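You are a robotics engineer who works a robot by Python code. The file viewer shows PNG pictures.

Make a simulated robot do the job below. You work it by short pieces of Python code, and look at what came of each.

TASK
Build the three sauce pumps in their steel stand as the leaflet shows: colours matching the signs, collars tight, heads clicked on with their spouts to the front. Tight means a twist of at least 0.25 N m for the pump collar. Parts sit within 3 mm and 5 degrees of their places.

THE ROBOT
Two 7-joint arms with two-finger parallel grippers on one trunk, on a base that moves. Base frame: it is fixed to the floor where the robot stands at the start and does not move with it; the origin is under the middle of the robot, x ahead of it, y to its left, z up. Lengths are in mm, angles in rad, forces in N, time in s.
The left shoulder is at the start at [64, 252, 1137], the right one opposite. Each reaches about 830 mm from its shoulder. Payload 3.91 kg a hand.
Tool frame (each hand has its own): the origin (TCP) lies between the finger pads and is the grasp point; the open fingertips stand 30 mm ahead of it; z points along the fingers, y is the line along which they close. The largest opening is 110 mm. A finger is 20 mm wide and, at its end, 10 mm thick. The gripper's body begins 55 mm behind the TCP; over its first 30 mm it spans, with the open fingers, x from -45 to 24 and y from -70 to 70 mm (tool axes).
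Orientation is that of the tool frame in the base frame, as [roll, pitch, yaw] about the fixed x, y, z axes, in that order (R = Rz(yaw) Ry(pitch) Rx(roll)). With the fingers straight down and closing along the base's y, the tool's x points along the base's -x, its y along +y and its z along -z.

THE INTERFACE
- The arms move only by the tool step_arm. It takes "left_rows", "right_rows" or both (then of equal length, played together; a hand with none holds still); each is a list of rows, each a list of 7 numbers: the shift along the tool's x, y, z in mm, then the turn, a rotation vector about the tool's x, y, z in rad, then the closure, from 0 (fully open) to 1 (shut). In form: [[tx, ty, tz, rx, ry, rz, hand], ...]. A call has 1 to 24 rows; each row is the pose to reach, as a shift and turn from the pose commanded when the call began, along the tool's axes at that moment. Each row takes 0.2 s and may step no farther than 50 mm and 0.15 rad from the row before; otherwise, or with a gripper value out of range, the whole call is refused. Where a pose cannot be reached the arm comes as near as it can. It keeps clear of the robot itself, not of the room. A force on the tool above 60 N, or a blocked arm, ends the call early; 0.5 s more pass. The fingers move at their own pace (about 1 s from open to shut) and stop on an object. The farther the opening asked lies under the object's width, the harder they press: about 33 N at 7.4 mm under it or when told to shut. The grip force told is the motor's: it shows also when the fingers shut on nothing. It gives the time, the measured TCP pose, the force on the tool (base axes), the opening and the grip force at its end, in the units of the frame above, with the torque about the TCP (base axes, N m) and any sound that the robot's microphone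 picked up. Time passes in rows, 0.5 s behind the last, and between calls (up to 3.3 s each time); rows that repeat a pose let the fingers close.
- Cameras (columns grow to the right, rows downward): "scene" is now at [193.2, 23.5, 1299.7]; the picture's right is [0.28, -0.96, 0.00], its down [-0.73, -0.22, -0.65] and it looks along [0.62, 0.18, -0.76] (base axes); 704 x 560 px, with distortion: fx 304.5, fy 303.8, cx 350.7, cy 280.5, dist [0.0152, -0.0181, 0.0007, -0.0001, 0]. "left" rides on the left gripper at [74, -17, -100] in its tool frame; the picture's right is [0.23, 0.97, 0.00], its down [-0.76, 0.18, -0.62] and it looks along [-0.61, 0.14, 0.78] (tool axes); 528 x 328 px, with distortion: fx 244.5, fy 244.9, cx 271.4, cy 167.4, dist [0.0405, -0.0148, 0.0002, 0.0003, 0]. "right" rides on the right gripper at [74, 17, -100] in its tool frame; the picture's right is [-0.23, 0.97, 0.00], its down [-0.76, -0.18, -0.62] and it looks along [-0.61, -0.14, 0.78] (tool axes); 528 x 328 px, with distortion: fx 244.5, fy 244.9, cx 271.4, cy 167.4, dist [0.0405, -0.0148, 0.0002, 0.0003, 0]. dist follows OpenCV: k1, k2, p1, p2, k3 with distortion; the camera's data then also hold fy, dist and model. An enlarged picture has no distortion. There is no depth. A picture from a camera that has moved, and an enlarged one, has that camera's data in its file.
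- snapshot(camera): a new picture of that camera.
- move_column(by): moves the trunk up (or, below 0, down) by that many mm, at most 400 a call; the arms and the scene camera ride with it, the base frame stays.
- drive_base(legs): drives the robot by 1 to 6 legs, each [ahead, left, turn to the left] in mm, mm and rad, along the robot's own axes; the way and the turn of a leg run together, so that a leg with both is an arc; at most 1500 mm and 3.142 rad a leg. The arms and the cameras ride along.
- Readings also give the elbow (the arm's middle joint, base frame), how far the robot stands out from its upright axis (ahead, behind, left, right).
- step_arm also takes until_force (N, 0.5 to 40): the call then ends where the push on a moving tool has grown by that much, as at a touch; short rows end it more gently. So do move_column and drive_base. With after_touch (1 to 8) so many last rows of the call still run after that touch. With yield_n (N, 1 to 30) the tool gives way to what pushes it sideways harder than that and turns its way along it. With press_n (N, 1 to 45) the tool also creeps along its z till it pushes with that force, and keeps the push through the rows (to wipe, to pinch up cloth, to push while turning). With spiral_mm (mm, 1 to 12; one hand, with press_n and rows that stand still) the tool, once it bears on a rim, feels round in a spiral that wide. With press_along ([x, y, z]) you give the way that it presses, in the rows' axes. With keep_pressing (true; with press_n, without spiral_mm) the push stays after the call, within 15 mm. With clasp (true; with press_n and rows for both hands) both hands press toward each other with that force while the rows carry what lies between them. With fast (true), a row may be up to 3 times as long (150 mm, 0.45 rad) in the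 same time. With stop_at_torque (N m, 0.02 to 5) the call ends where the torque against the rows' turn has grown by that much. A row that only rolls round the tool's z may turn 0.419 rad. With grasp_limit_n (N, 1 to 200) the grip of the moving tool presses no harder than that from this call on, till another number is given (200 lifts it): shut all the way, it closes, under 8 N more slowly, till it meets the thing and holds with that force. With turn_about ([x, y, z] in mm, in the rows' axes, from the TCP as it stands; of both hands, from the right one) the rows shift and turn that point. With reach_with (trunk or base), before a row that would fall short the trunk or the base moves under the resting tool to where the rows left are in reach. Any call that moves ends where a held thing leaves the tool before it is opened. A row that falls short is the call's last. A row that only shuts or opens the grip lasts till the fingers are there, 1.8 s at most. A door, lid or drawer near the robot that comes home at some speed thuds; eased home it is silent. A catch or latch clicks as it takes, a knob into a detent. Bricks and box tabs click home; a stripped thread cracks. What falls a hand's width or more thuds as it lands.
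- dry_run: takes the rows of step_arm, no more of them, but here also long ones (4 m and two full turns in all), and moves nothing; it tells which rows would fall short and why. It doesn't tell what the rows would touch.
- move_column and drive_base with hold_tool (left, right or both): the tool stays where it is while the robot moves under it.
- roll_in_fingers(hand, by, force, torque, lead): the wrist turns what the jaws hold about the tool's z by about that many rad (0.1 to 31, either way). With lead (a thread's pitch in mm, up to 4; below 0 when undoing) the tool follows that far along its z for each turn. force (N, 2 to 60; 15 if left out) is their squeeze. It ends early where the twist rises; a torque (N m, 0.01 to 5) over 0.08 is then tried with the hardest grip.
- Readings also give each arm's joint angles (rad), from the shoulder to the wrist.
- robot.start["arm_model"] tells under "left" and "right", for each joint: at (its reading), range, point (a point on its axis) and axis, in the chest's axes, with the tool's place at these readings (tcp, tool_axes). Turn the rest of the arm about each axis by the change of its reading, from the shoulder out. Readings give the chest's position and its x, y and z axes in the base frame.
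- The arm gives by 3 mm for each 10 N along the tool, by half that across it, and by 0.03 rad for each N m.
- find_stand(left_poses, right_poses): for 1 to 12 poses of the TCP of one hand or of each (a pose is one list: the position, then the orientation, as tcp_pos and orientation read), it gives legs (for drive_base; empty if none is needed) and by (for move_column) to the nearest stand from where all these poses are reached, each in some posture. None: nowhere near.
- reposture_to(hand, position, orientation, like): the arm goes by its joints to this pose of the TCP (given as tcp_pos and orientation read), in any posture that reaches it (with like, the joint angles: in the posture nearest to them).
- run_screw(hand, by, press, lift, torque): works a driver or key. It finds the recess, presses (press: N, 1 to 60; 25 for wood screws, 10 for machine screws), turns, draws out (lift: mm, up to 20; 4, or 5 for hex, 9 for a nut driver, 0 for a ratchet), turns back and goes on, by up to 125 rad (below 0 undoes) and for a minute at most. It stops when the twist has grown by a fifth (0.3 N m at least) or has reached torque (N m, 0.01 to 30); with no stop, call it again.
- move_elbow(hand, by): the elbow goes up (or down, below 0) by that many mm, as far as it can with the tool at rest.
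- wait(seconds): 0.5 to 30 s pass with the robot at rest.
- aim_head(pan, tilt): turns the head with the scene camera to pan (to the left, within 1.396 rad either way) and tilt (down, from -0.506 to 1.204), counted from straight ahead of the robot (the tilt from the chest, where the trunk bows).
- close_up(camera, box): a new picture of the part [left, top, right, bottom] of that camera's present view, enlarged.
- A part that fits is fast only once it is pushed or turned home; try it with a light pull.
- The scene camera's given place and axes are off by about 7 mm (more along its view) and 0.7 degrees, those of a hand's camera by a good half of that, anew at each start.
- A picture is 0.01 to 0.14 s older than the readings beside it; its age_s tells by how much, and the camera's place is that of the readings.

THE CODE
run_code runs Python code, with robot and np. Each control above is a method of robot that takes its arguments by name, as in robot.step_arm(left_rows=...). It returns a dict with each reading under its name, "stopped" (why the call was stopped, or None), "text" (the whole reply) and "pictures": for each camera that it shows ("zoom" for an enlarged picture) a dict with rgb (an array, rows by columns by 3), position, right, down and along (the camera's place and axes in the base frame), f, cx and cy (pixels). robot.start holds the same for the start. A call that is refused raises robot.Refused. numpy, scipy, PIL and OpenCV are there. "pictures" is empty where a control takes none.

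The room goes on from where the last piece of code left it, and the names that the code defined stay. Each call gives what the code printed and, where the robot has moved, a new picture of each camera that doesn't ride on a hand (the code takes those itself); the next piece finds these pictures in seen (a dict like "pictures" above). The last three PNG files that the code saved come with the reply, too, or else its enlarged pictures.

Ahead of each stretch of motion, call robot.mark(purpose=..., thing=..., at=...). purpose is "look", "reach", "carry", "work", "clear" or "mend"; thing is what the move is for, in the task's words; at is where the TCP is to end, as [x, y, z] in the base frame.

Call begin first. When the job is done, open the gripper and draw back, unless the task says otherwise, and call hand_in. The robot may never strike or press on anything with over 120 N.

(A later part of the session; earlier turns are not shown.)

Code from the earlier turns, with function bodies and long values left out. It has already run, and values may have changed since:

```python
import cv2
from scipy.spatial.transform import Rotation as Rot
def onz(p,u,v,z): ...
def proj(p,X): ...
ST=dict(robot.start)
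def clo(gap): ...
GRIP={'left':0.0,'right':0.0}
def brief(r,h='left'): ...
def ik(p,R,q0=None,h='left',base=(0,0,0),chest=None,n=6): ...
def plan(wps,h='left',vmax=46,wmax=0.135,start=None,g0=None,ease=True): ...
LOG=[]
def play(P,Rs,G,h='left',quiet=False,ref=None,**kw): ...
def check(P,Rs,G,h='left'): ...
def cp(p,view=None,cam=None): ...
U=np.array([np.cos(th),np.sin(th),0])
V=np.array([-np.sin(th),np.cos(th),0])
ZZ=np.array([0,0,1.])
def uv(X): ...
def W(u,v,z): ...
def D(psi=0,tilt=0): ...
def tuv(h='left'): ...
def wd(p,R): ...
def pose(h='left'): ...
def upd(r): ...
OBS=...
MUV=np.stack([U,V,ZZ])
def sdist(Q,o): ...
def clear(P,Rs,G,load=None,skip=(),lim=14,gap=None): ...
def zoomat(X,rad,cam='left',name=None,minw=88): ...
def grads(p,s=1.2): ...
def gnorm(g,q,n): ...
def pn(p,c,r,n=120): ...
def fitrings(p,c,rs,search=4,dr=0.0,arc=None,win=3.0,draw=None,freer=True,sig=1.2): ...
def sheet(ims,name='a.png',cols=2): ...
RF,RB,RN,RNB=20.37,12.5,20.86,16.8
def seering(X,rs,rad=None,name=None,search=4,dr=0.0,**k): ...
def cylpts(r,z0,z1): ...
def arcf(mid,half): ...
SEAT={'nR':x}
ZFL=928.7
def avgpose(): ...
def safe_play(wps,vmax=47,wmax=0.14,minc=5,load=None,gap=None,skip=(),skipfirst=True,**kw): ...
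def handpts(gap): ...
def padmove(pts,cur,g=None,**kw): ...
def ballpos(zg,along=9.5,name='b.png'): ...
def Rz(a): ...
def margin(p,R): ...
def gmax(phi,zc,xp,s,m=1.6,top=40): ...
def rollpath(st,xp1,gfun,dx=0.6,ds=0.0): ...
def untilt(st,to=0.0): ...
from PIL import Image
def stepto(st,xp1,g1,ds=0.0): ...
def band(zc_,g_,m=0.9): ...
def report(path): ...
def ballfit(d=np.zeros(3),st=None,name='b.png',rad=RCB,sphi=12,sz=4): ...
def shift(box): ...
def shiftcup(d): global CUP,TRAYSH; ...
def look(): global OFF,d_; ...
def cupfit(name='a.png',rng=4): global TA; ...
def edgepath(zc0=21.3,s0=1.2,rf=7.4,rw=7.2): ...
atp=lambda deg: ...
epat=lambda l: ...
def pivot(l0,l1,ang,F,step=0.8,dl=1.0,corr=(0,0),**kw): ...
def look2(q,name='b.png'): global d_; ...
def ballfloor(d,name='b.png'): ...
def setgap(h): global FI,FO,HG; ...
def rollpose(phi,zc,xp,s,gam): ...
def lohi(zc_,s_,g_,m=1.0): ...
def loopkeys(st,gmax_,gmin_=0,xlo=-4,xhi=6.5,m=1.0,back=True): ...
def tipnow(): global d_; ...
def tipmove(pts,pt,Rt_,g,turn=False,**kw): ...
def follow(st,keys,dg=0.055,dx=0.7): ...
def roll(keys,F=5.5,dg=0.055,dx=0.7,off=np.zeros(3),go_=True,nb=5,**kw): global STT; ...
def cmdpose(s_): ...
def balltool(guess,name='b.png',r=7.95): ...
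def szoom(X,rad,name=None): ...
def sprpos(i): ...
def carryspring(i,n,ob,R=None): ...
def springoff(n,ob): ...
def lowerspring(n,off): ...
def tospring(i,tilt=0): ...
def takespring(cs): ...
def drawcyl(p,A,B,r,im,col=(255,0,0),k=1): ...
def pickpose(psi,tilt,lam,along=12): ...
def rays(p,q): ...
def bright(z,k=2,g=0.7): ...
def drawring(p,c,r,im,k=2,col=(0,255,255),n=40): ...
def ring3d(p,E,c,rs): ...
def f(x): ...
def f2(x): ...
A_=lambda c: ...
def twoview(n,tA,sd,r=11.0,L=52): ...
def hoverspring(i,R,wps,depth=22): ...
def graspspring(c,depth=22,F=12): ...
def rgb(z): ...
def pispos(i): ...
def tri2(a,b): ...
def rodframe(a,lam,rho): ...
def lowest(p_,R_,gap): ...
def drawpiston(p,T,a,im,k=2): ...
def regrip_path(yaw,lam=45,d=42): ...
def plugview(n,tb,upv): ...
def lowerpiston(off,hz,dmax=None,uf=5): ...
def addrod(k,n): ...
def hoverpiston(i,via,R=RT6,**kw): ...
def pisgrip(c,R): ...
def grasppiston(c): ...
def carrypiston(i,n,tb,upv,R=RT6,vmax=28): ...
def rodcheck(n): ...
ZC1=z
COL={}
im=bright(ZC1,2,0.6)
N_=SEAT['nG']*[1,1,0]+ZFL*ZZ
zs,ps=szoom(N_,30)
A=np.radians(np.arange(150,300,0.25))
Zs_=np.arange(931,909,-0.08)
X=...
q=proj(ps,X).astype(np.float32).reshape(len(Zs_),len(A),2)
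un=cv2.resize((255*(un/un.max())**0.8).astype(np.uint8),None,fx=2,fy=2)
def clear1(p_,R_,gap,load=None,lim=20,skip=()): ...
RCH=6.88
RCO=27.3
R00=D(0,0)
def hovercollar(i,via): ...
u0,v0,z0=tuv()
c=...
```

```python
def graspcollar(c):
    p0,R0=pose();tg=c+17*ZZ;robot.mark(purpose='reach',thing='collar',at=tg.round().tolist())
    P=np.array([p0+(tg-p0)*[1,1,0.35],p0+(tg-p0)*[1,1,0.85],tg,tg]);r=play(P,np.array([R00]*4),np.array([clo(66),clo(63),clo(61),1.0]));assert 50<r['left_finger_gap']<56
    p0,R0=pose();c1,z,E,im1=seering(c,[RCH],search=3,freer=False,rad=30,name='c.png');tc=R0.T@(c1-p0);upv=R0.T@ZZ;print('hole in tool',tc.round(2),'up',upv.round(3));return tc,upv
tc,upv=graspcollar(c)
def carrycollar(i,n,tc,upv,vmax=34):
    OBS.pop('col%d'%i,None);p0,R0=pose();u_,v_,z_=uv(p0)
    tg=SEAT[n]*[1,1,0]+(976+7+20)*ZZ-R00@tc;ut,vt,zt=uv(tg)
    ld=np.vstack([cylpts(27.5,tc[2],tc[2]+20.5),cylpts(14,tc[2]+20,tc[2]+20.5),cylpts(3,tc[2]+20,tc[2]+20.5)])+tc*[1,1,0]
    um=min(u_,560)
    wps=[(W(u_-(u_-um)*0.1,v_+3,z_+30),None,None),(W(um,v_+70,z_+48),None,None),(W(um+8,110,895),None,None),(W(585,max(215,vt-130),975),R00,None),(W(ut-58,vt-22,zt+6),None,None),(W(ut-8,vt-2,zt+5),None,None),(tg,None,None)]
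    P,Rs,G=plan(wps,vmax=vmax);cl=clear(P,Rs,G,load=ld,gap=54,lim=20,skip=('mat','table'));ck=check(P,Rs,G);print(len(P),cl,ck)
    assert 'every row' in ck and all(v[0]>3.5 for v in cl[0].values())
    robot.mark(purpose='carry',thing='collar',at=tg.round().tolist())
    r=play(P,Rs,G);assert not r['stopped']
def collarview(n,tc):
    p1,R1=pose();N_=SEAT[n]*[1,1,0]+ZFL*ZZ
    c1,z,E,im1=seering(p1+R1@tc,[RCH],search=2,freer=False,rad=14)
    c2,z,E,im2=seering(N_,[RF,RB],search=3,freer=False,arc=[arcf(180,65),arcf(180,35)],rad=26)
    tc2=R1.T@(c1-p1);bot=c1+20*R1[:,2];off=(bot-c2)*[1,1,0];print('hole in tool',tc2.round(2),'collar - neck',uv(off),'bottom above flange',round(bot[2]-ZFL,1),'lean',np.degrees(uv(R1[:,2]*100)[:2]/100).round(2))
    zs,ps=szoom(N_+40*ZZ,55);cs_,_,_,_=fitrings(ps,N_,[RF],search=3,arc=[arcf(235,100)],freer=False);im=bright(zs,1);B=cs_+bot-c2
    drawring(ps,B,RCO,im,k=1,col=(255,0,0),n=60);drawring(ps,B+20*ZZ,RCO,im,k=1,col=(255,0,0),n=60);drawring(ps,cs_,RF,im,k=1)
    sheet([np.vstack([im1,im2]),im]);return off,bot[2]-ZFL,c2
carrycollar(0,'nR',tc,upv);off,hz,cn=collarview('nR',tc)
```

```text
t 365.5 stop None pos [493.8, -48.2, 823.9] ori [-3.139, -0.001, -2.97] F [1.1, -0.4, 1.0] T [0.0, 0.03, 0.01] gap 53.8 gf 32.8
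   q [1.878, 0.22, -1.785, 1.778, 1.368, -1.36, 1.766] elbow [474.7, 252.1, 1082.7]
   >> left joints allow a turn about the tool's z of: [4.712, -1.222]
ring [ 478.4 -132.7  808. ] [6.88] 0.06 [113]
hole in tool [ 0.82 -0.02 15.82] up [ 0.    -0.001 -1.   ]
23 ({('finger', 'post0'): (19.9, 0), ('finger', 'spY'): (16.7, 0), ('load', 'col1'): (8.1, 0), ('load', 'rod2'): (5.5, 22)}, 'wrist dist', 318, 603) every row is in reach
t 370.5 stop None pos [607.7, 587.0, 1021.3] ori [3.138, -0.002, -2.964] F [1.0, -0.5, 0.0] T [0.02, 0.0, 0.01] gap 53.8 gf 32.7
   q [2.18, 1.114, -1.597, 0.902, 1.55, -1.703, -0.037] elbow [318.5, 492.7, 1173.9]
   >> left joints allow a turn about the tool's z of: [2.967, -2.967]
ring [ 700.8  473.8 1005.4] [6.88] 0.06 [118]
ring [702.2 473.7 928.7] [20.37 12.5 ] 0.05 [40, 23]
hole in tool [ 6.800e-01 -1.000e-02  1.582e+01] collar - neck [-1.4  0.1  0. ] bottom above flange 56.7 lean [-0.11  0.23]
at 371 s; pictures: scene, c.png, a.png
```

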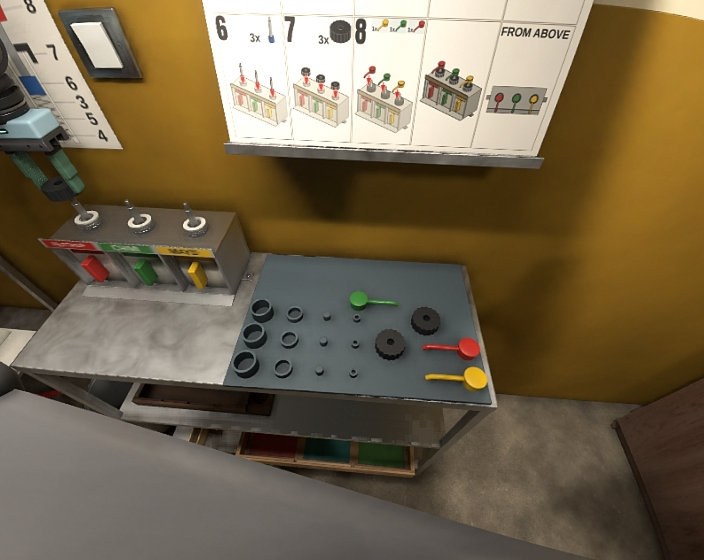

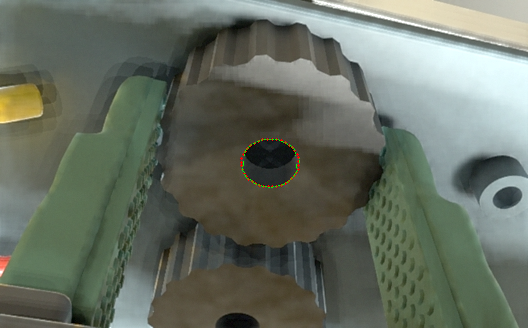

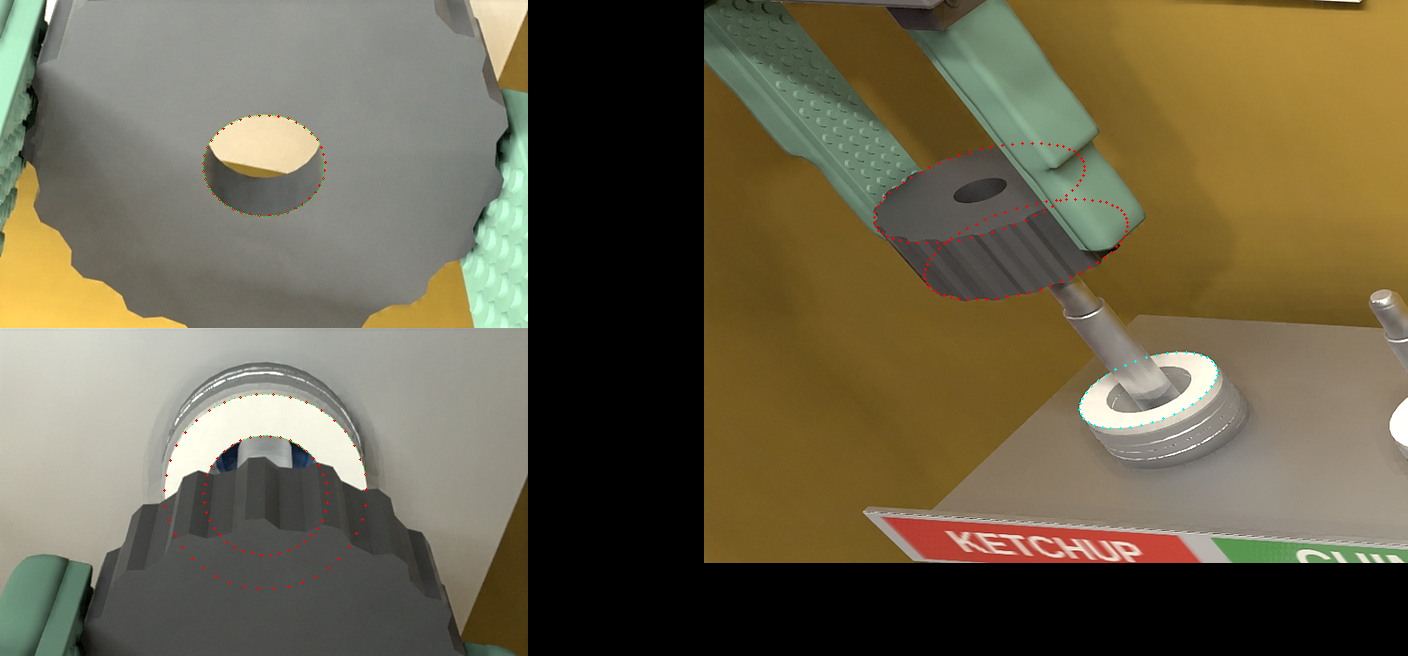

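```python
def lowercollar(off,hz,uf=4):
    p0,R0=pose();q=p0-off*[1,1,0];ds=np.r_[4,np.arange(9,hz-4,5),hz-2,np.arange(hz+1,hz+13,3)]
    P=np.array([q-x_*ZZ for x_ in ds]);robot.mark(purpose='carry',thing='collar',at=(q-(hz+6)*ZZ).round().tolist())
    r=play(P,np.array([R0]*len(P)),np.ones(len(P)),until_force=uf);print('bottom now',round(avgpose()[0][2]-p0[2]+hz,1),'from the flange top');return r
def collarcheck(n,name='a.png'):
    N_=SEAT[n]*[1,1,0];p1,R1=avgpose()
    zs,ps=szoom(N_+930*ZZ,40);im=bright(zs,2,0.6);c_=(proj(ps,N_+935*ZZ)[0]*2).astype(int)
    z=zoomat(N_+935*ZZ,36);sheet([im[max(0,c_[1]-328):c_[1]+328,max(0,c_[0]-400):c_[0]+400],bright(z,2,0.6)[:,128:928]],name=name)
r=lowercollar(W(-1.1,0.1,0),hz);collarcheck('nR')
```

```text
t 372.9 stop stopped in row 9 (left hand): the force on the tool changed by as much as was asked; the commanded pose now lies on the row's line, as far along as the tool got pos [609.8, 585.2, 986.7] ori [3.138, 0.0, -2.964] F [-0.6, 0.1, -0.3] T [-0.01, 0.02, -0.01] gap 53.4 gf 31.3
   q [2.14, 1.126, -1.655, 0.929, 1.595, -1.616, -0.019] elbow [316.7, 494.1, 1160.8]
   >> left joints allow a turn about the tool's z of: [2.967, -2.967] | stopped in row 9 (left hand): the force on the tool changed by as much as was asked; the commanded pose now lies on the row's line, as far along as the tool got
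bottom now 21.7 from the flange top
at 373 s; pictures: scene, a.png
```

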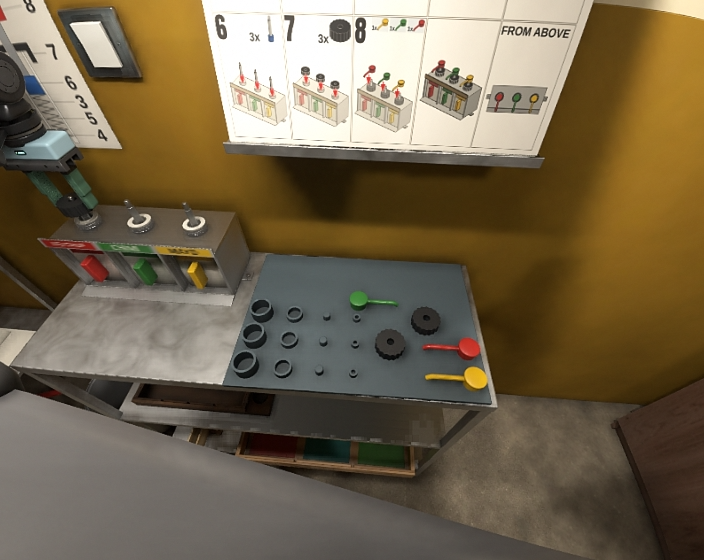

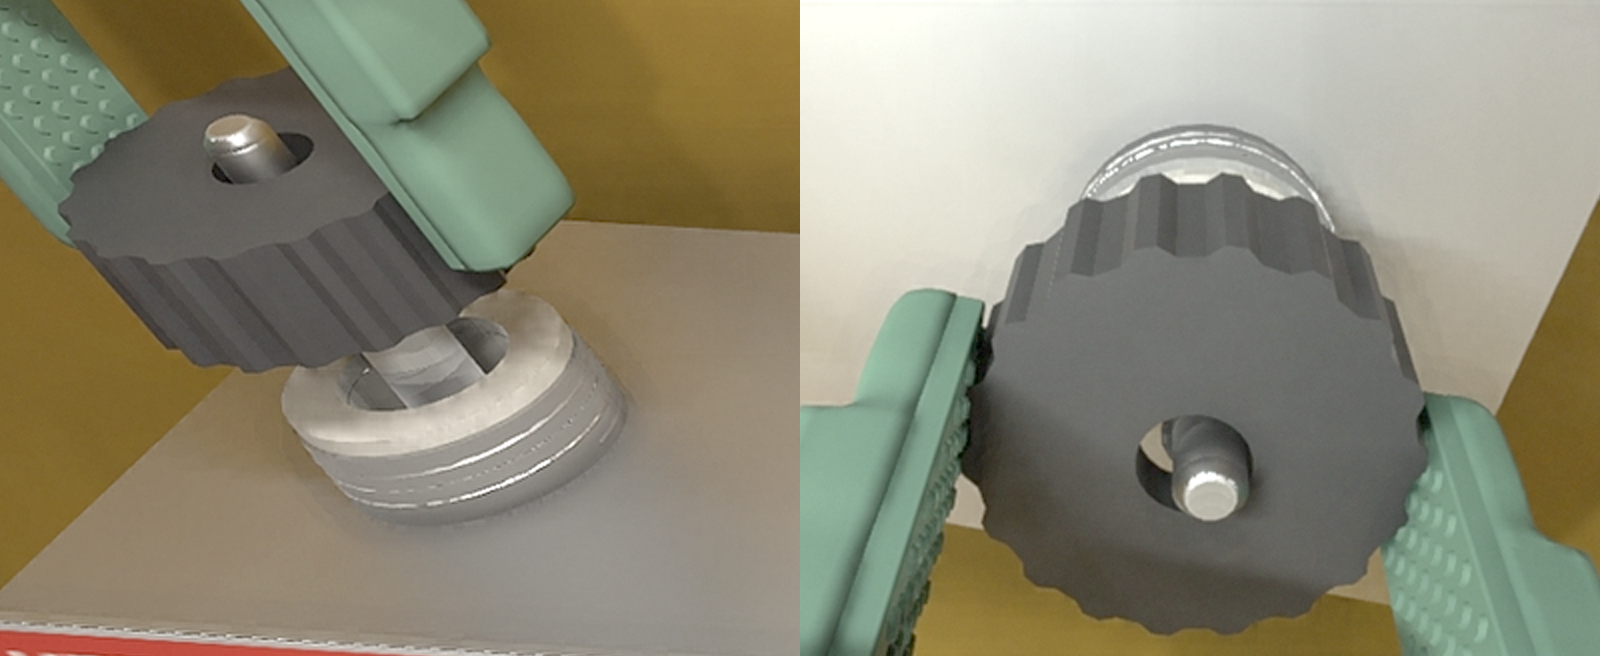

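```python
def collarview2(n,tc):
    p1,R1=pose();N_=SEAT[n]*[1,1,0]
    z=zoomat(p1+R1@tc,32);p=cp(z,cam='left');d=[]
    c1,_,_,r1=fitrings(p,p1+R1@tc,[RCH],search=2.5,freer=False,arc=[arcf(180,125)],draw=d)
    c3,_,_,r3=fitrings(p,N_+975.7*ZZ,[2.9],search=3,freer=False,draw=d)
    z2=zoomat(N_+915*ZZ,26);p2_=cp(z2,cam='left');c2,_,_,r2=fitrings(p2_,N_+912.5*ZZ,[20.9],search=3,freer=False,arc=[arcf(180,50)],draw=d)
    print('hole',uv(c1),'in tool',(R1.T@(c1-p1)).round(2),'stub',uv(c3),'neck foot',uv(c2),np.round([r1,r3,r2],2),'tcp',tuv());sheet(d);return c1,c3,c2
c1,c3,c2=collarview2('nR',tc)
```

```text
hole [700.8 471.8 969.9] in tool [ 1.06 -0.1  15.82] stub [700.4 473.5 975.7] neck foot [702.6 474.5 912.5] [0.08 0.21 0.07] tcp [701.9 471.9 985.7]
at 373 s; pictures: a.png
```

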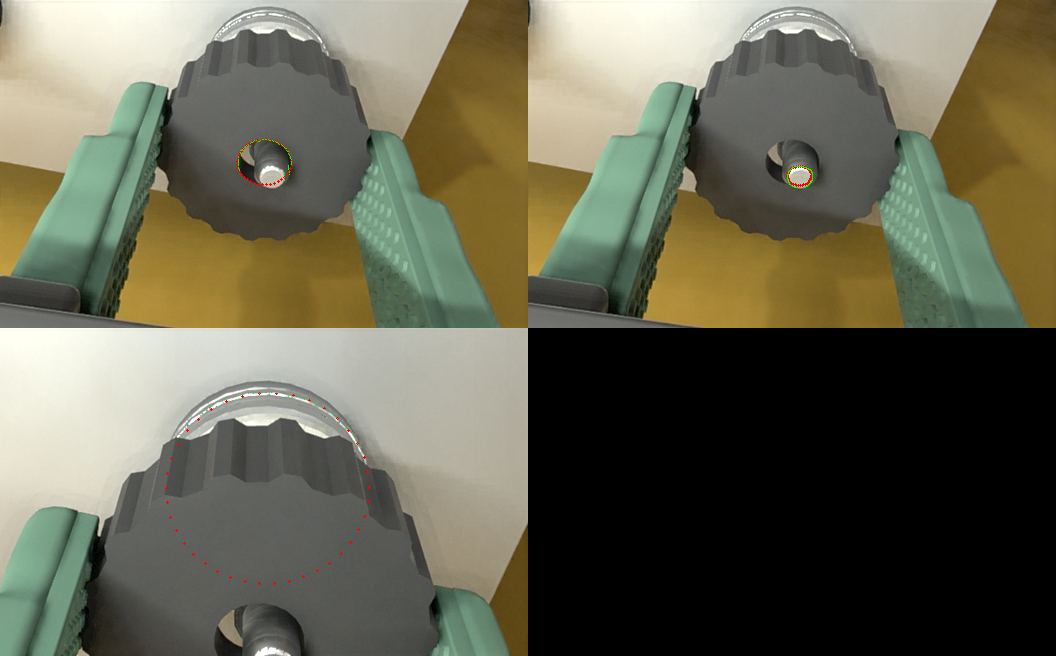

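```python
p0,R0=pose();q=p0+2.1*V+0.1*U;hz=21.5;ds=np.r_[-0.5,0.5,2.5,6,10.5,15,19,np.arange(hz+0.5,hz+13,3)]
P=np.array([q-x_*ZZ for x_ in ds]);r=play(P,np.array([R0]*len(P)),np.ones(len(P)),until_force=4);print('bottom now',round(avgpose()[0][2]-p0[2]+hz,1))
collarcheck('nR')
```

```text
t 374.3 stop stopped in row 5 (left hand): the force on the tool changed by as much as was asked; the commanded pose now lies on the row's line, as far along as the tool got pos [609.6, 587.4, 985.5] ori [3.138, -0.002, -2.964] F [0.1, 0.3, 0.4] T [-0.03, 0.01, 0.0] gap 53.4 gf 31.8
   q [2.136, 1.124, -1.649, 0.918, 1.592, -1.616, -0.03] elbow [316.5, 497.6, 1162.6]
   >> left joints allow a turn about the tool's z of: [2.967, -2.967] | stopped in row 5 (left hand): the force on the tool changed by as much as was asked; the commanded pose now lies on the row's line, as far along as the tool got
bottom now 21.5
at 374 s; pictures: scene, a.png
```

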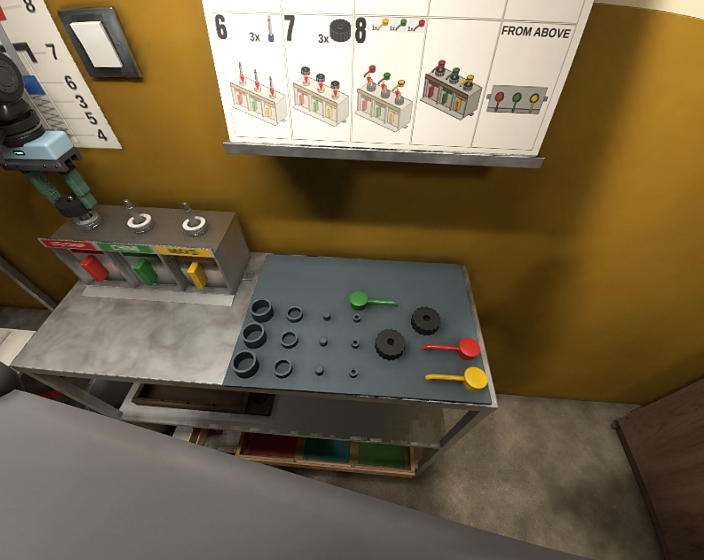

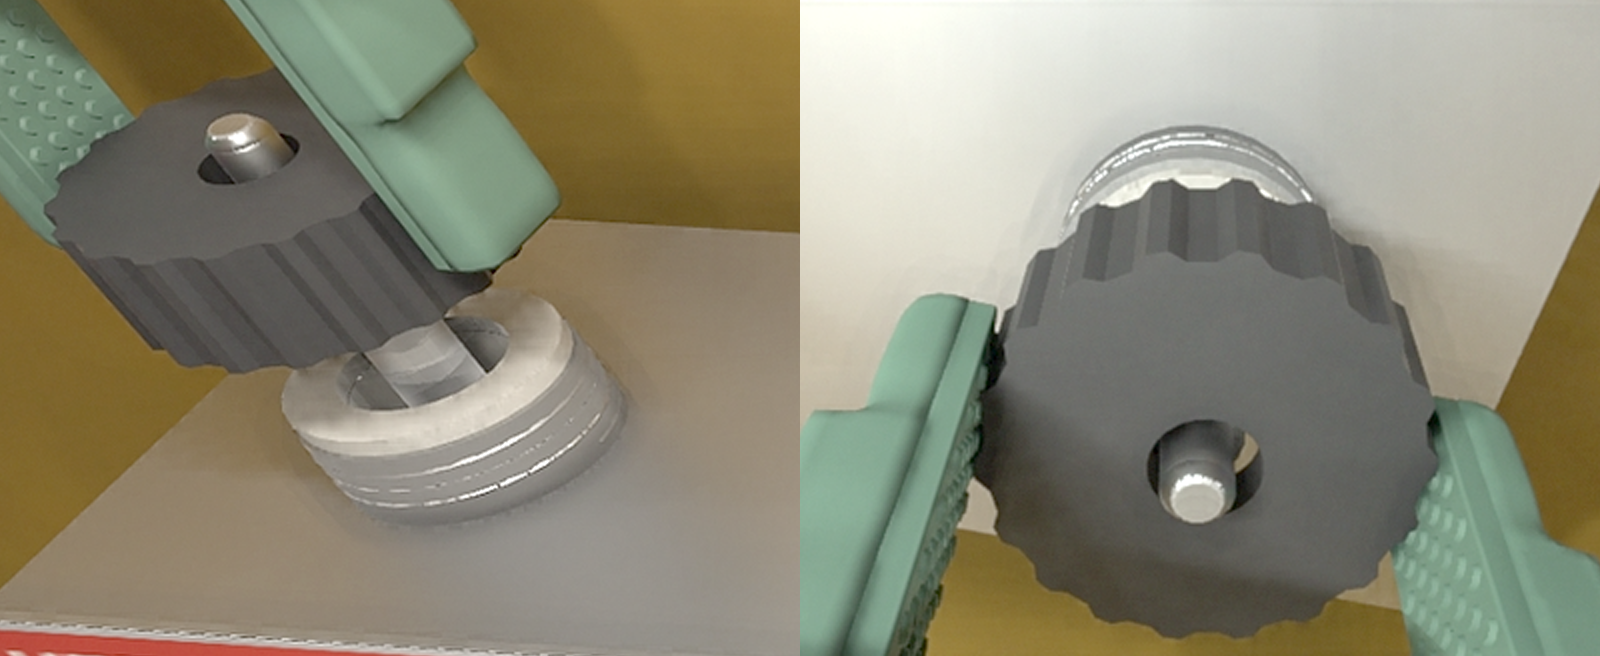

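```python
def stubhole(n,tc,name='a.png'):
    p1,R1=pose();N_=SEAT[n]*[1,1,0];H0=p1+R1@tc;S0=N_+975.7*ZZ
    z=zoomat(H0,14);ph=cp(z,cam='left');zs,ps=szoom(H0,30);out=[];ims=[]
    for z_,p_,k in ((z,ph,2),(zs,ps,5)):
        az=np.degrees(np.arctan2((p_['position']-H0)@V,(p_['position']-H0)@U))
        h_,_,_,r1=fitrings(p_,H0,[RCH],search=2.5,freer=False,arc=[arcf(az,120)],win=2)
        s_,rr,_,r2=fitrings(p_,np.r_[h_[:2],S0[2]],[2.45],search=3,dr=0.3,freer=True,win=1.5);out.append((p_,h_,s_))
        im=bright(z_,k,0.6);drawring(p_,h_,RCH,im,k=k,col=(255,0,0));drawring(p_,s_,rr[0],im,k=k,col=(255,0,0),n=16);c_=(proj(p_,h_)[0]*k).astype(int);ims.append(im[max(0,c_[1]-250):c_[1]+250,max(0,c_[0]-300):c_[0]+300])
        print('  view',uv(s_-h_),rr.round(2),round(r1,2),round(r2,2))
    A=np.zeros((3,3));b=np.zeros(3)
    for p_,h_,s_ in out:
        d=s_-p_['position'];d/=np.linalg.norm(d);M=np.eye(3)-np.outer(d,d);A+=M;b+=M@(s_-h_)
    x=np.linalg.solve(A,b);print('stub - hole',np.round([x@U,x@V,x[2]],2));sheet(ims,name=name);return x
x=stubhole('nR',tc)
```

```text
view [ 1.2 -0.8  5.5] [2.68] 0.03 0.04
  view [1.3 0.1 5.5] [2.97] 0.08 0.13
stub - hole [ 0.66 -0.88  6.11]
at 374 s; pictures: a.png
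```

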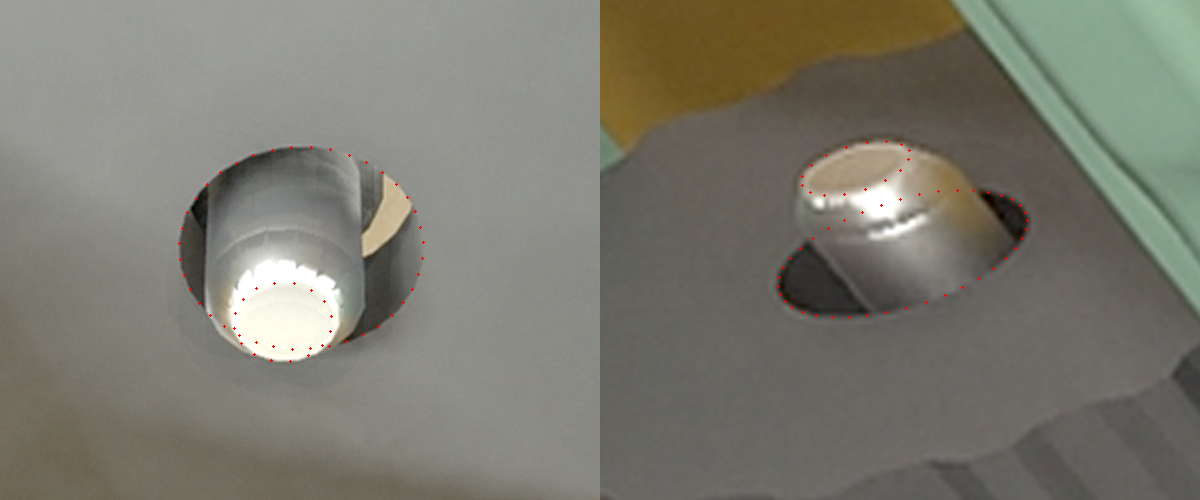

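```python
p0,R0=pose();q=p0+0.7*U-0.75*V;hz=21.5;ds=np.r_[-0.6,0.4,2.5,6,10.5,15,19,np.arange(hz+0.5,hz+13,3)]
P=np.array([q-x_*ZZ for x_ in ds]);r=play(P,np.array([R0]*len(P)),np.ones(len(P)),until_force=4);print('bottom now',round(avgpose()[0][2]-p0[2]+hz,1))
collarcheck('nR')
```

```text
t 376.9 stop stopped in row 10 (left hand): the force on the tool changed by as much as was asked; the commanded pose now lies on the row's line, as far along as the tool got pos [609.3, 586.9, 962.7] ori [3.14, -0.002, -2.964] F [0.2, -0.1, -0.8] T [-0.09, 0.03, 0.02] gap 53.4 gf 31.2
   q [2.08, 1.129, -1.641, 0.929, 1.6, -1.569, -0.023] elbow [313.2, 496.9, 1155.0]
   >> left joints allow a turn about the tool's z of: [2.967, -2.967] | stopped in row 10 (left hand): the force on the tool changed by as much as was asked; the commanded pose now lies on the row's line, as far along as the tool got
bottom now -1.8
at 377 s; pictures: scene, a.png
```

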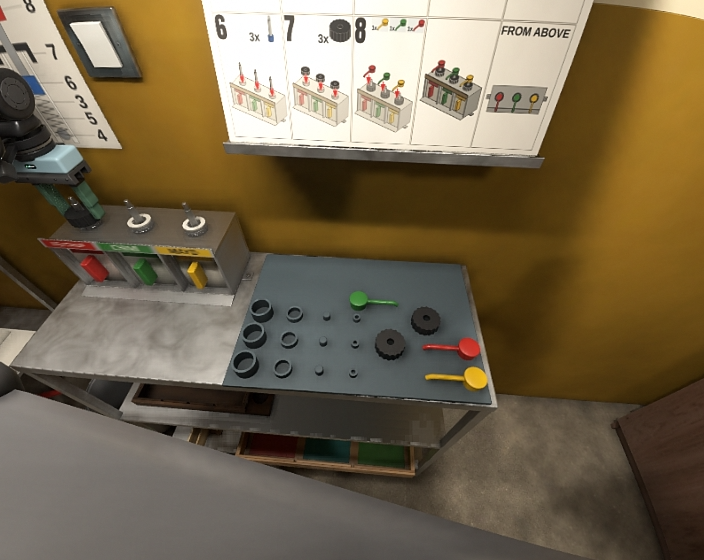

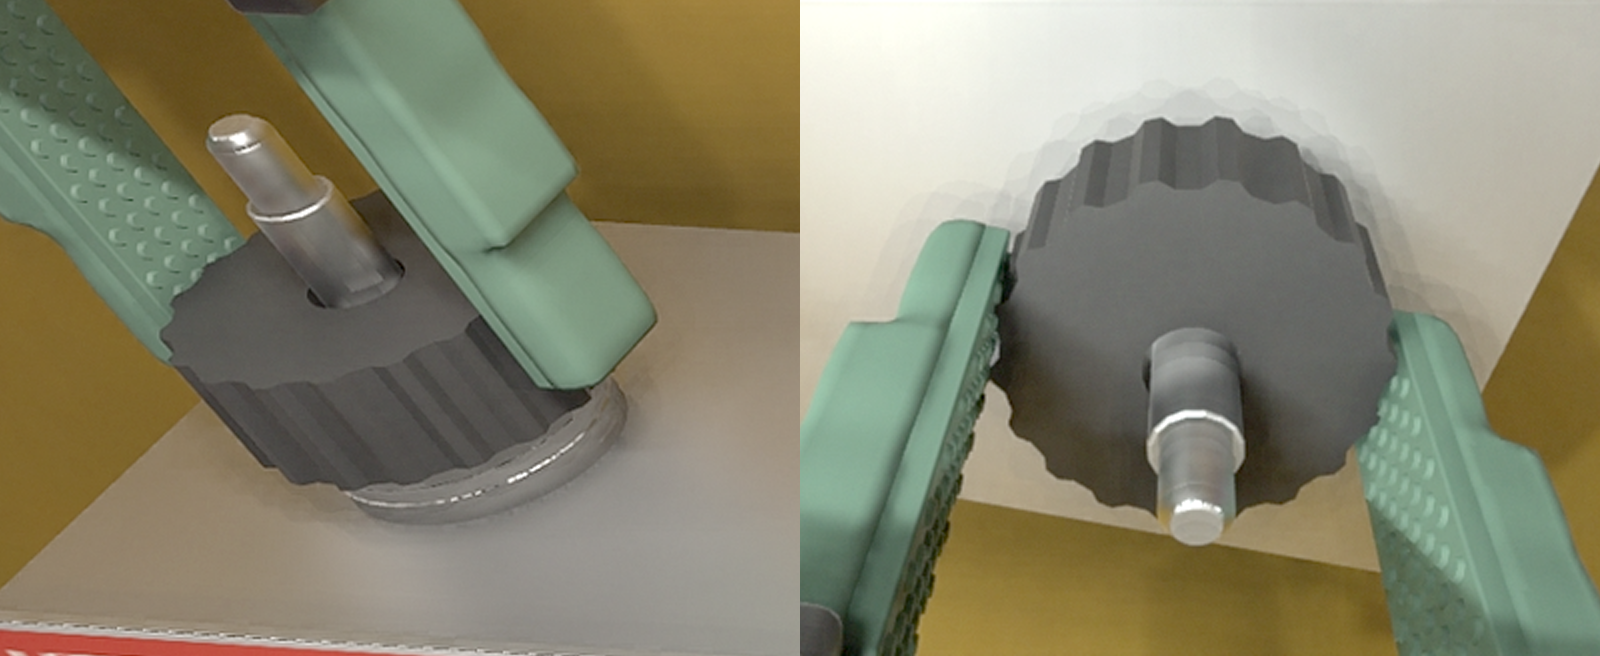

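```python
def collarheight(n,zt,name='b.png'):
    """top of the collar from the scene camera, against the neck's known axis"""
    N_=SEAT[n]*[1,1,0];zs,ps=szoom(N_+zt*ZZ,34);im=bright(zs,2,0.6)
    sh,_,_,r0=fitrings(ps,N_+961.7*ZZ,[5.7],search=2.5,freer=False,arc=[arcf(235,80)],win=1.5)
    g_=grads(ps);az=np.degrees(np.arctan2((ps['position']-N_)@V,(ps['position']-N_)@U));m=arcf(az,75)(np.arange(120)*3.)
    zz_=np.arange(zt-6,zt+4,0.1);sc=[np.sqrt(gnorm(g_,*pn(ps,np.r_[sh[:2],z_],RCO-0.5))[m]).sum() for z_ in zz_];return zz_[int(np.argmax(sc))]
def firststroke(tc,ang=1.88,F=3,shift=(0,0)):
    n=int(np.ceil(ang/0.146));robot.mark(purpose='work',thing='collar',at=pose()[0].round().tolist());z0=avgpose()[0][2]
    rows=[[float(shift[0]),float(shift[1]),float(3*ang*(i+1)/n/6.283),0,0,float(ang*(i+1)/n),1.0] for i in range(n)]
    r=upd(robot.step_arm(left_rows=rows,press_n=F,stop_at_torque=0.15,turn_about=[float(tc[0]),float(tc[1]),0]));LOG.append(r);brief(r);print('sank',round(z0-avgpose()[0][2],1));return r
r=firststroke([1.06,-0.1],shift=(0,0.4));collarcheck('nR')
```

```text
t 379.9 stop None pos [607.4, 586.1, 961.4] ori [3.141, 0.001, 1.441] F [-3.6, -5.4, 2.8] T [0.03, -0.03, 0.05] gap 53.4 gf 31.3
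   q [2.004, 1.138, -1.508, 0.942, 1.539, -1.599, -1.895] elbow [316.5, 498.5, 1143.3]
   >> left joints allow a turn about the tool's z of: [1.047, -4.887]
sank 1.8
at 380 s; pictures: scene, a.png
```

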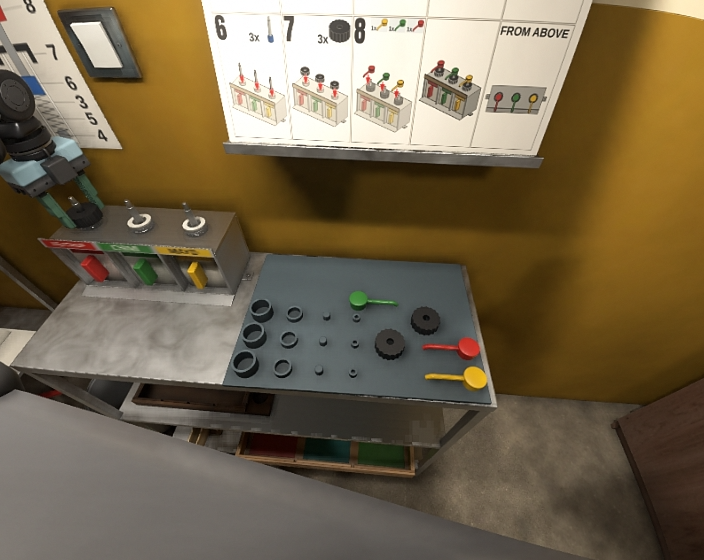

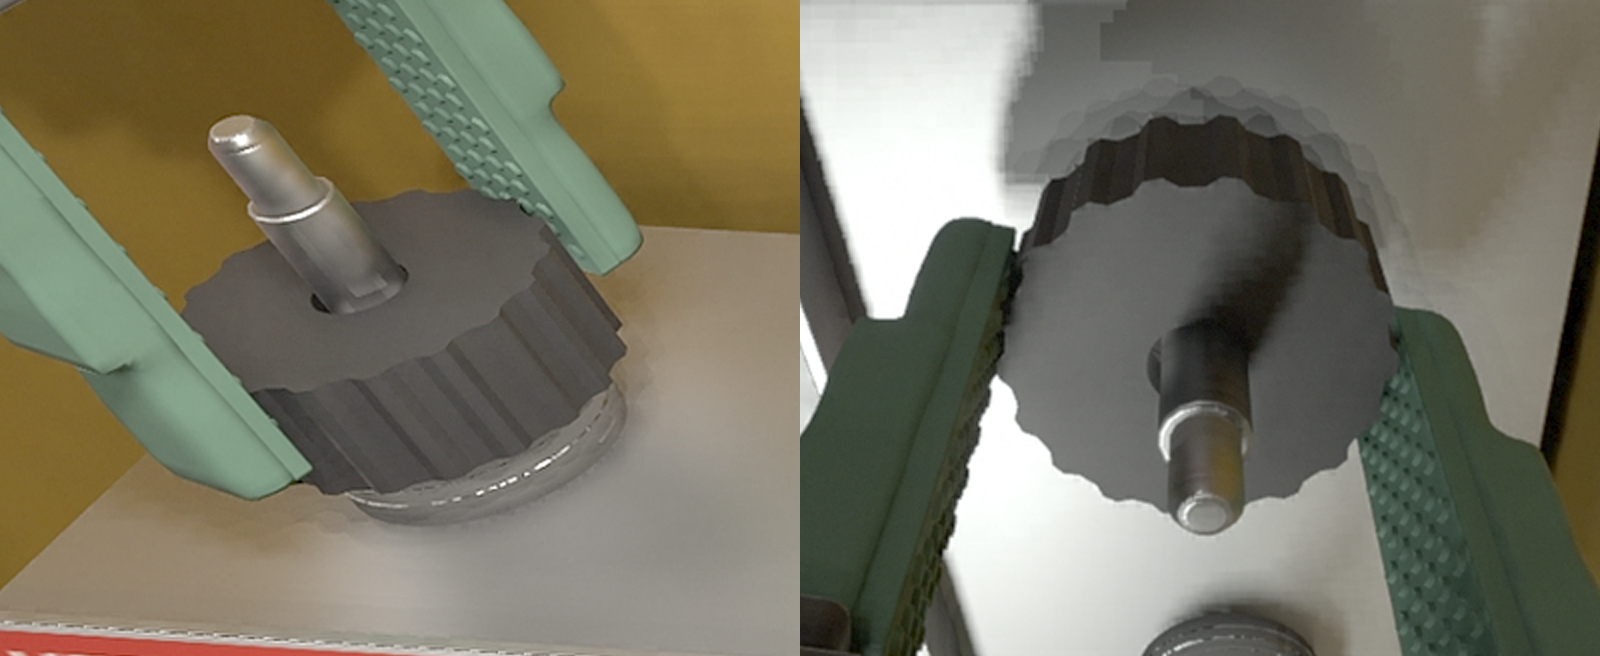

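```python
def turnback(tc,psi=0):
    p0,R0=pose();F=np.array(ST['left_force'],float)*[1,1,0];sh=np.array([tc[0],tc[1],0.])+R0.T@(F*0.15)-np.array([0,0,ST['left_force'][2]*0.3])
    ang=Rot.from_matrix(R0.T@D(psi,0)).as_rotvec()[2];n=int(np.ceil(abs(ang)/0.41));g=clo(62)
    rows=[[*map(float,sh),0,0,0,g]]+[[*map(float,sh),0,0,float(ang*(i+1)/n),g] for i in range(n)]
    r=upd(robot.step_arm(left_rows=rows));GRIP['left']=g;LOG.append(r);brief(r);return r
turnback([1.06,-0.1])
def holeoff(n,zt):
    p1,R1=pose();X=SEAT[n]*[1,1,0]+zt*ZZ
    c1,z,E,im1=seering(SEAT[n]*[1,1,0]+961.7*ZZ,[5.7],search=3,freer=False,arc=[arcf(180,80)],rad=30)
    p=cp(z,cam='left');g_=grads(p);m=arcf(180,60)(np.arange(120)*3.)|arcf(0,50)(np.arange(120)*3.)
    c=max((X+a*U+b*V+k*ZZ for a in np.arange(-3,3.1,.3) for b in np.arange(-3,3.1,.3) for k in (-1,0,1)),key=lambda x:sum(np.sqrt(gnorm(g_,*pn(p,x,r_))[m]).sum() for r_ in (25.9,27.3)))
    im=bright(z,2,0.6);drawring(p,c,RCO,im,n=72);Image.fromarray(im).save('b.png');print('rod in tool',(R1.T@(c1-p1)).round(1),'collar in tool',(R1.T@(c-p1)).round(1))
holeoff('nR',946)
```

```text
t 382.6 stop None pos [608.8, 586.1, 960.1] ori [3.135, -0.001, -2.97] F [-1.1, -0.2, 0.0] T [-0.01, 0.01, 0.02] gap 62.5 gf 0.1
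   q [2.018, 1.136, -1.518, 0.941, 1.536, -1.602, -0.024] elbow [312.1, 495.6, 1139.7]
   >> left joints allow a turn about the tool's z of: [2.967, -2.967]
ring [702.2 472.5 961.7] [5.7] 0.07 [53]
rod in tool [-0.5 -0.1 -0.1] collar in tool [ 0.6 -0.4 15.6]
at 383 s; pictures: scene, b.png
```

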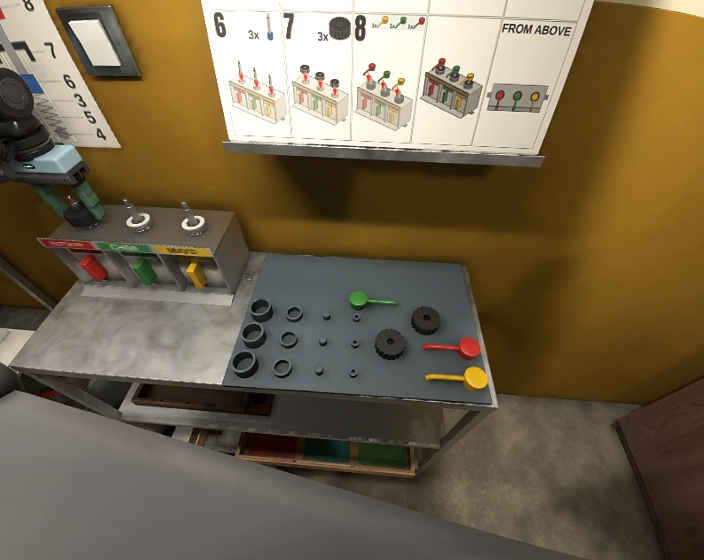

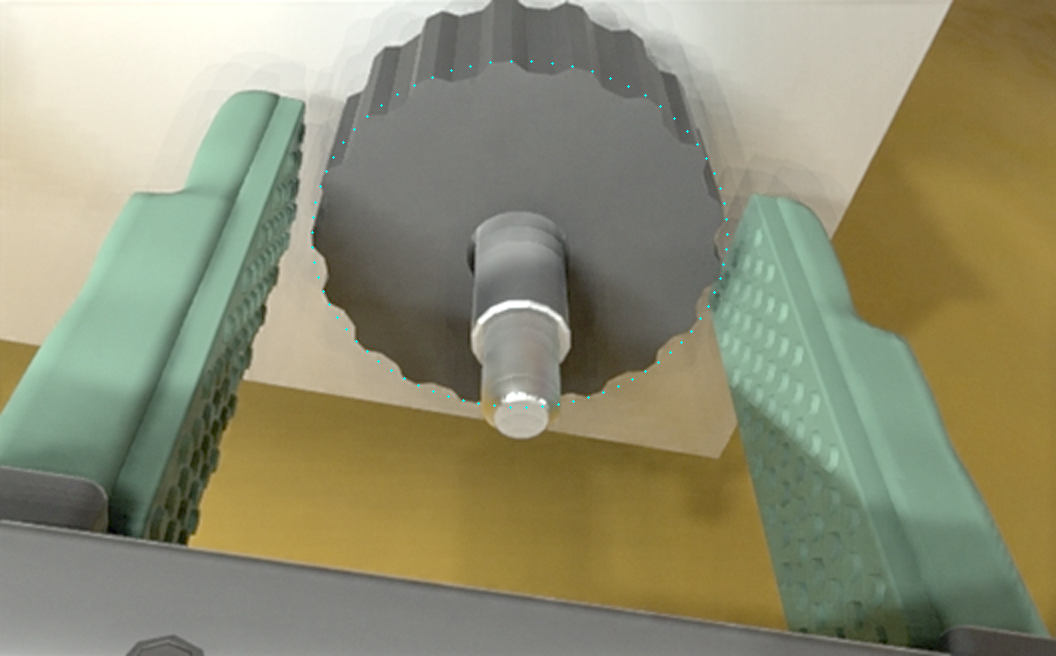

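```python
robot.mark(purpose='work',thing='collar',at=pose()[0].round().tolist())
z0=avgpose()[0][2];r=upd(robot.roll_in_fingers(hand='left',by=2.2,force=15,torque=0.4,lead=3.0));LOG.append(r);brief(r);print(z0-avgpose()[0][2]);collarcheck('nR')
```

```text
t 389.5 stop None pos [608.2, 586.2, 958.9] ori [-3.136, -0.002, 1.11] F [0.1, 0.7, 0.4] T [-0.02, 0.01, 0.0] gap 68.5 gf 0.2
   q [1.737, 1.1, -1.0, 0.946, 1.278, -1.742, -2.248] elbow [319.5, 489.4, 1108.5]
   >> fingers rolled: 2.199 | strokes: 2
1.893530289947421
at 390 s; pictures: scene, a.png
```

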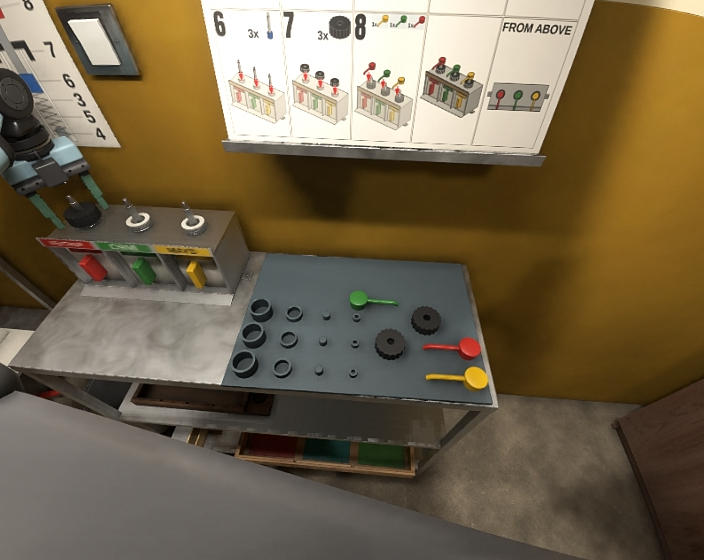

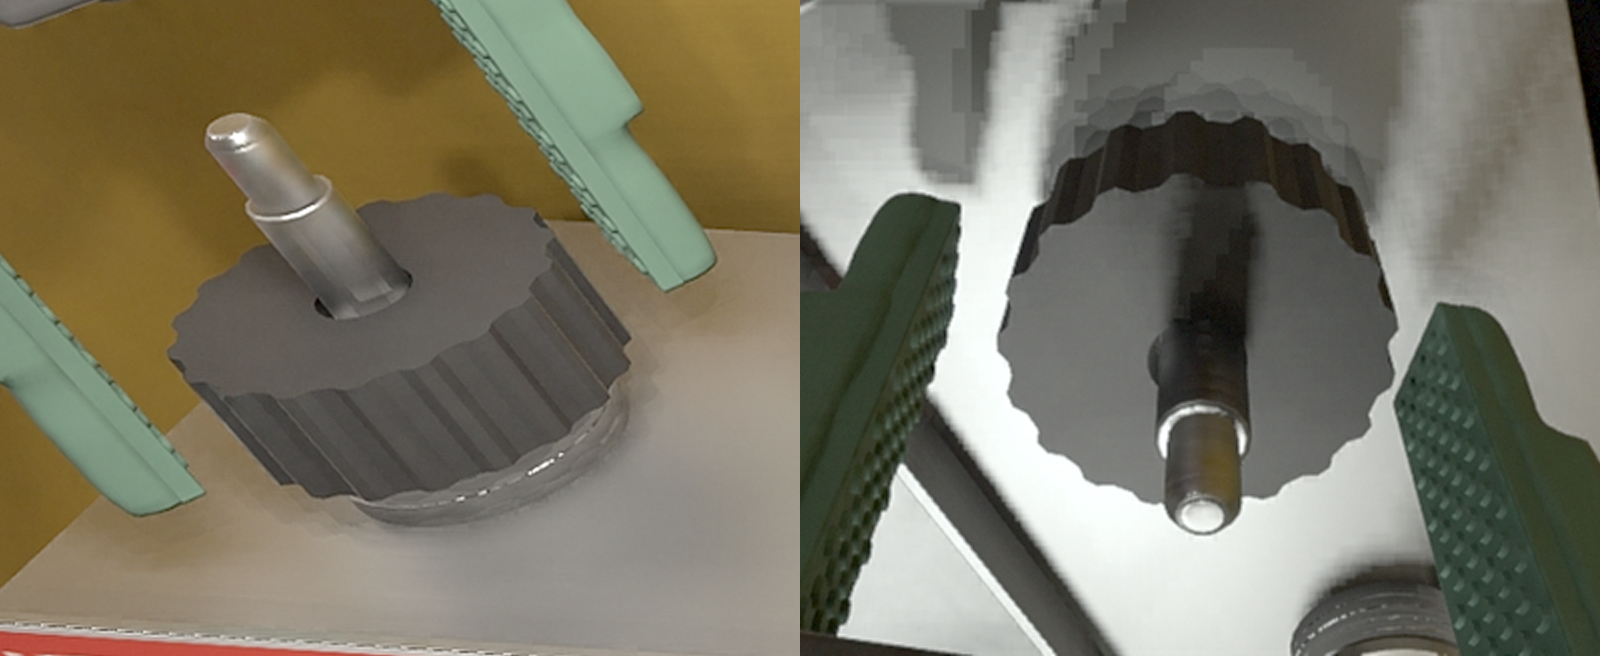

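```python
PSI_A,PSI_B=95.,-124.
def psinow():
    x=pose()[1][:,0];return float(np.degrees(np.arctan2(-(x@V),-(x@U))))
GO,GC=clo(62.5),clo(49)
def rollrows(a0,a1,z,g,first=True):
    """rows from angle a0 to a1 about the tool's z; the first one also takes the height to z"""
    s=np.sign(a1-a0);a=[a0+0.14*s] if first else [];b=a[-1] if a else a0;n=int(np.ceil(abs(a1-b)/0.415))
    return [[0,0,float(z),0,0,float(t),float(g)] for t in a+list(np.linspace(b,a1,n+1)[1:])]
def back_and_stroke(dz=0.0,stroke=True):
    """open hand: turn back, close, one stroke, open. dz: how far to sink on the way back"""
    a=np.radians(psinow()-PSI_A);span=np.radians(PSI_A-PSI_B);lead=3*span/6.283
    rows=rollrows(0,a,dz,GO)
    if stroke: rows+=[[0,0,dz,0,0,float(a),GC]]+rollrows(a,a+span,dz+lead/2,GC)+[[0,0,float(dz+lead/2),0,0,float(a+span),GO]]
    assert len(rows)<=24,len(rows)
    r=upd(robot.step_arm(left_rows=rows,**({'stop_at_torque':0.18} if stroke else {})));GRIP['left']=GO;LOG.append(r);brief(r);print('   psi',round(psinow(),1),'tcp',uv(avgpose()[0]));return r
print(psinow());print(robot.dry_run(left_rows=rollrows(0,np.radians(psinow()-PSI_A),0,GO))['text'])
robot.mark(purpose='work',thing='collar',at=pose()[0].round().tolist())
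r=back_and_stroke(dz=-0.5);collarcheck('nR')
```

```text
-126.360522939349
every row is in reach
t 395.0 stop None pos [605.9, 586.0, 958.1] ori [-3.14, 0.001, 1.149] F [-0.1, 0.1, -0.6] T [0.05, 0.01, 0.01] gap 62.3 gf 0.1
   q [1.681, 1.091, -0.915, 0.951, 1.237, -1.756, -2.215] elbow [314.2, 491.6, 1102.2]
   >> left joints allow a turn about the tool's z of: [0.698, -5.236]
   psi -124.0 tcp [699.  472.5 958.6]
at 395 s; pictures: scene, a.png
```

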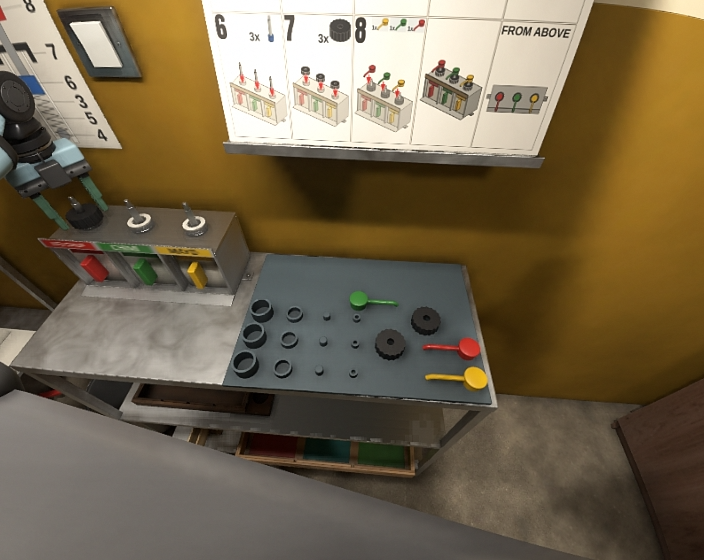

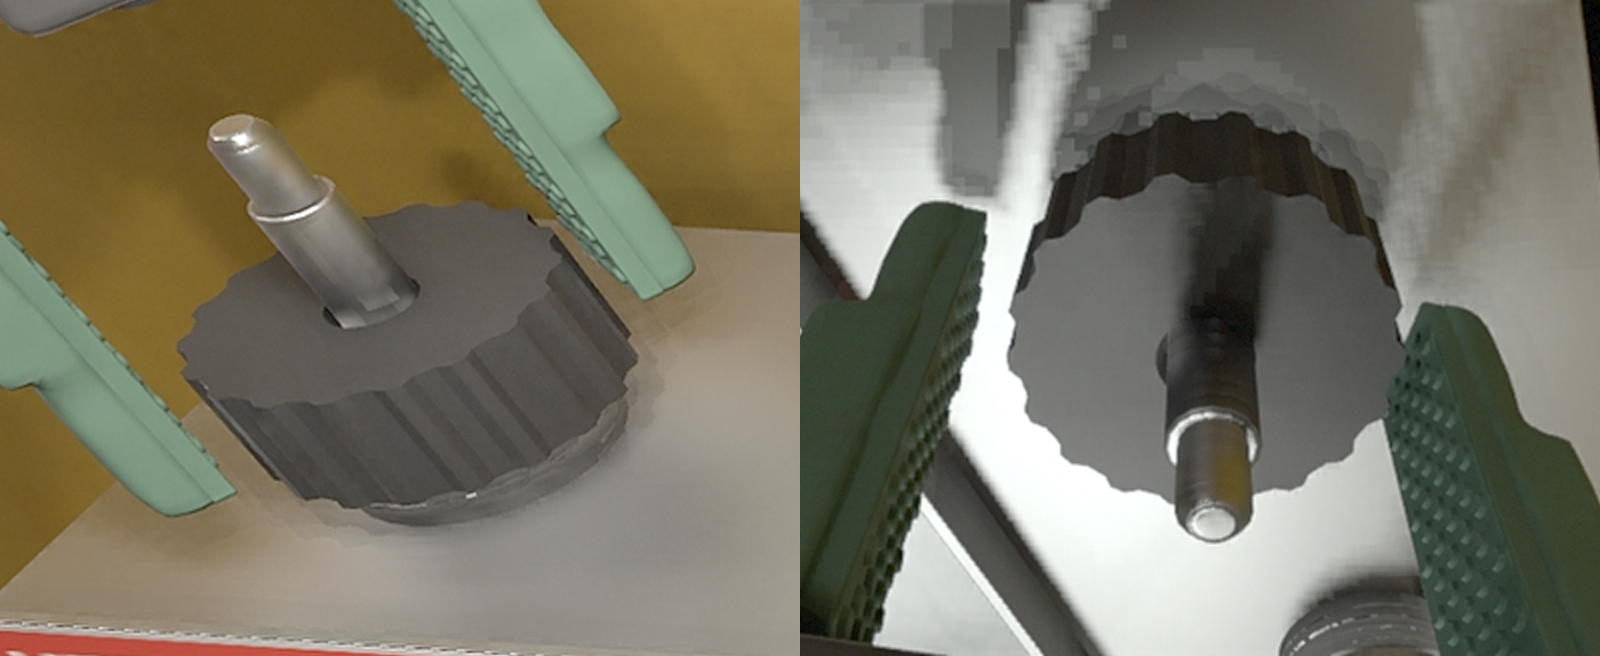

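```python
print(PSI_A,PSI_B,psinow(),uv(avgpose()[0]),ST['left_force'],ST['left_finger_gap'])
collarcheck('nR')
```

```text
95.0 -124.0 -123.99859616675874 [699.  472.5 958.6] [-0.1, 0.1, -0.6] 62.3
at 395 s; pictures: a.png
```

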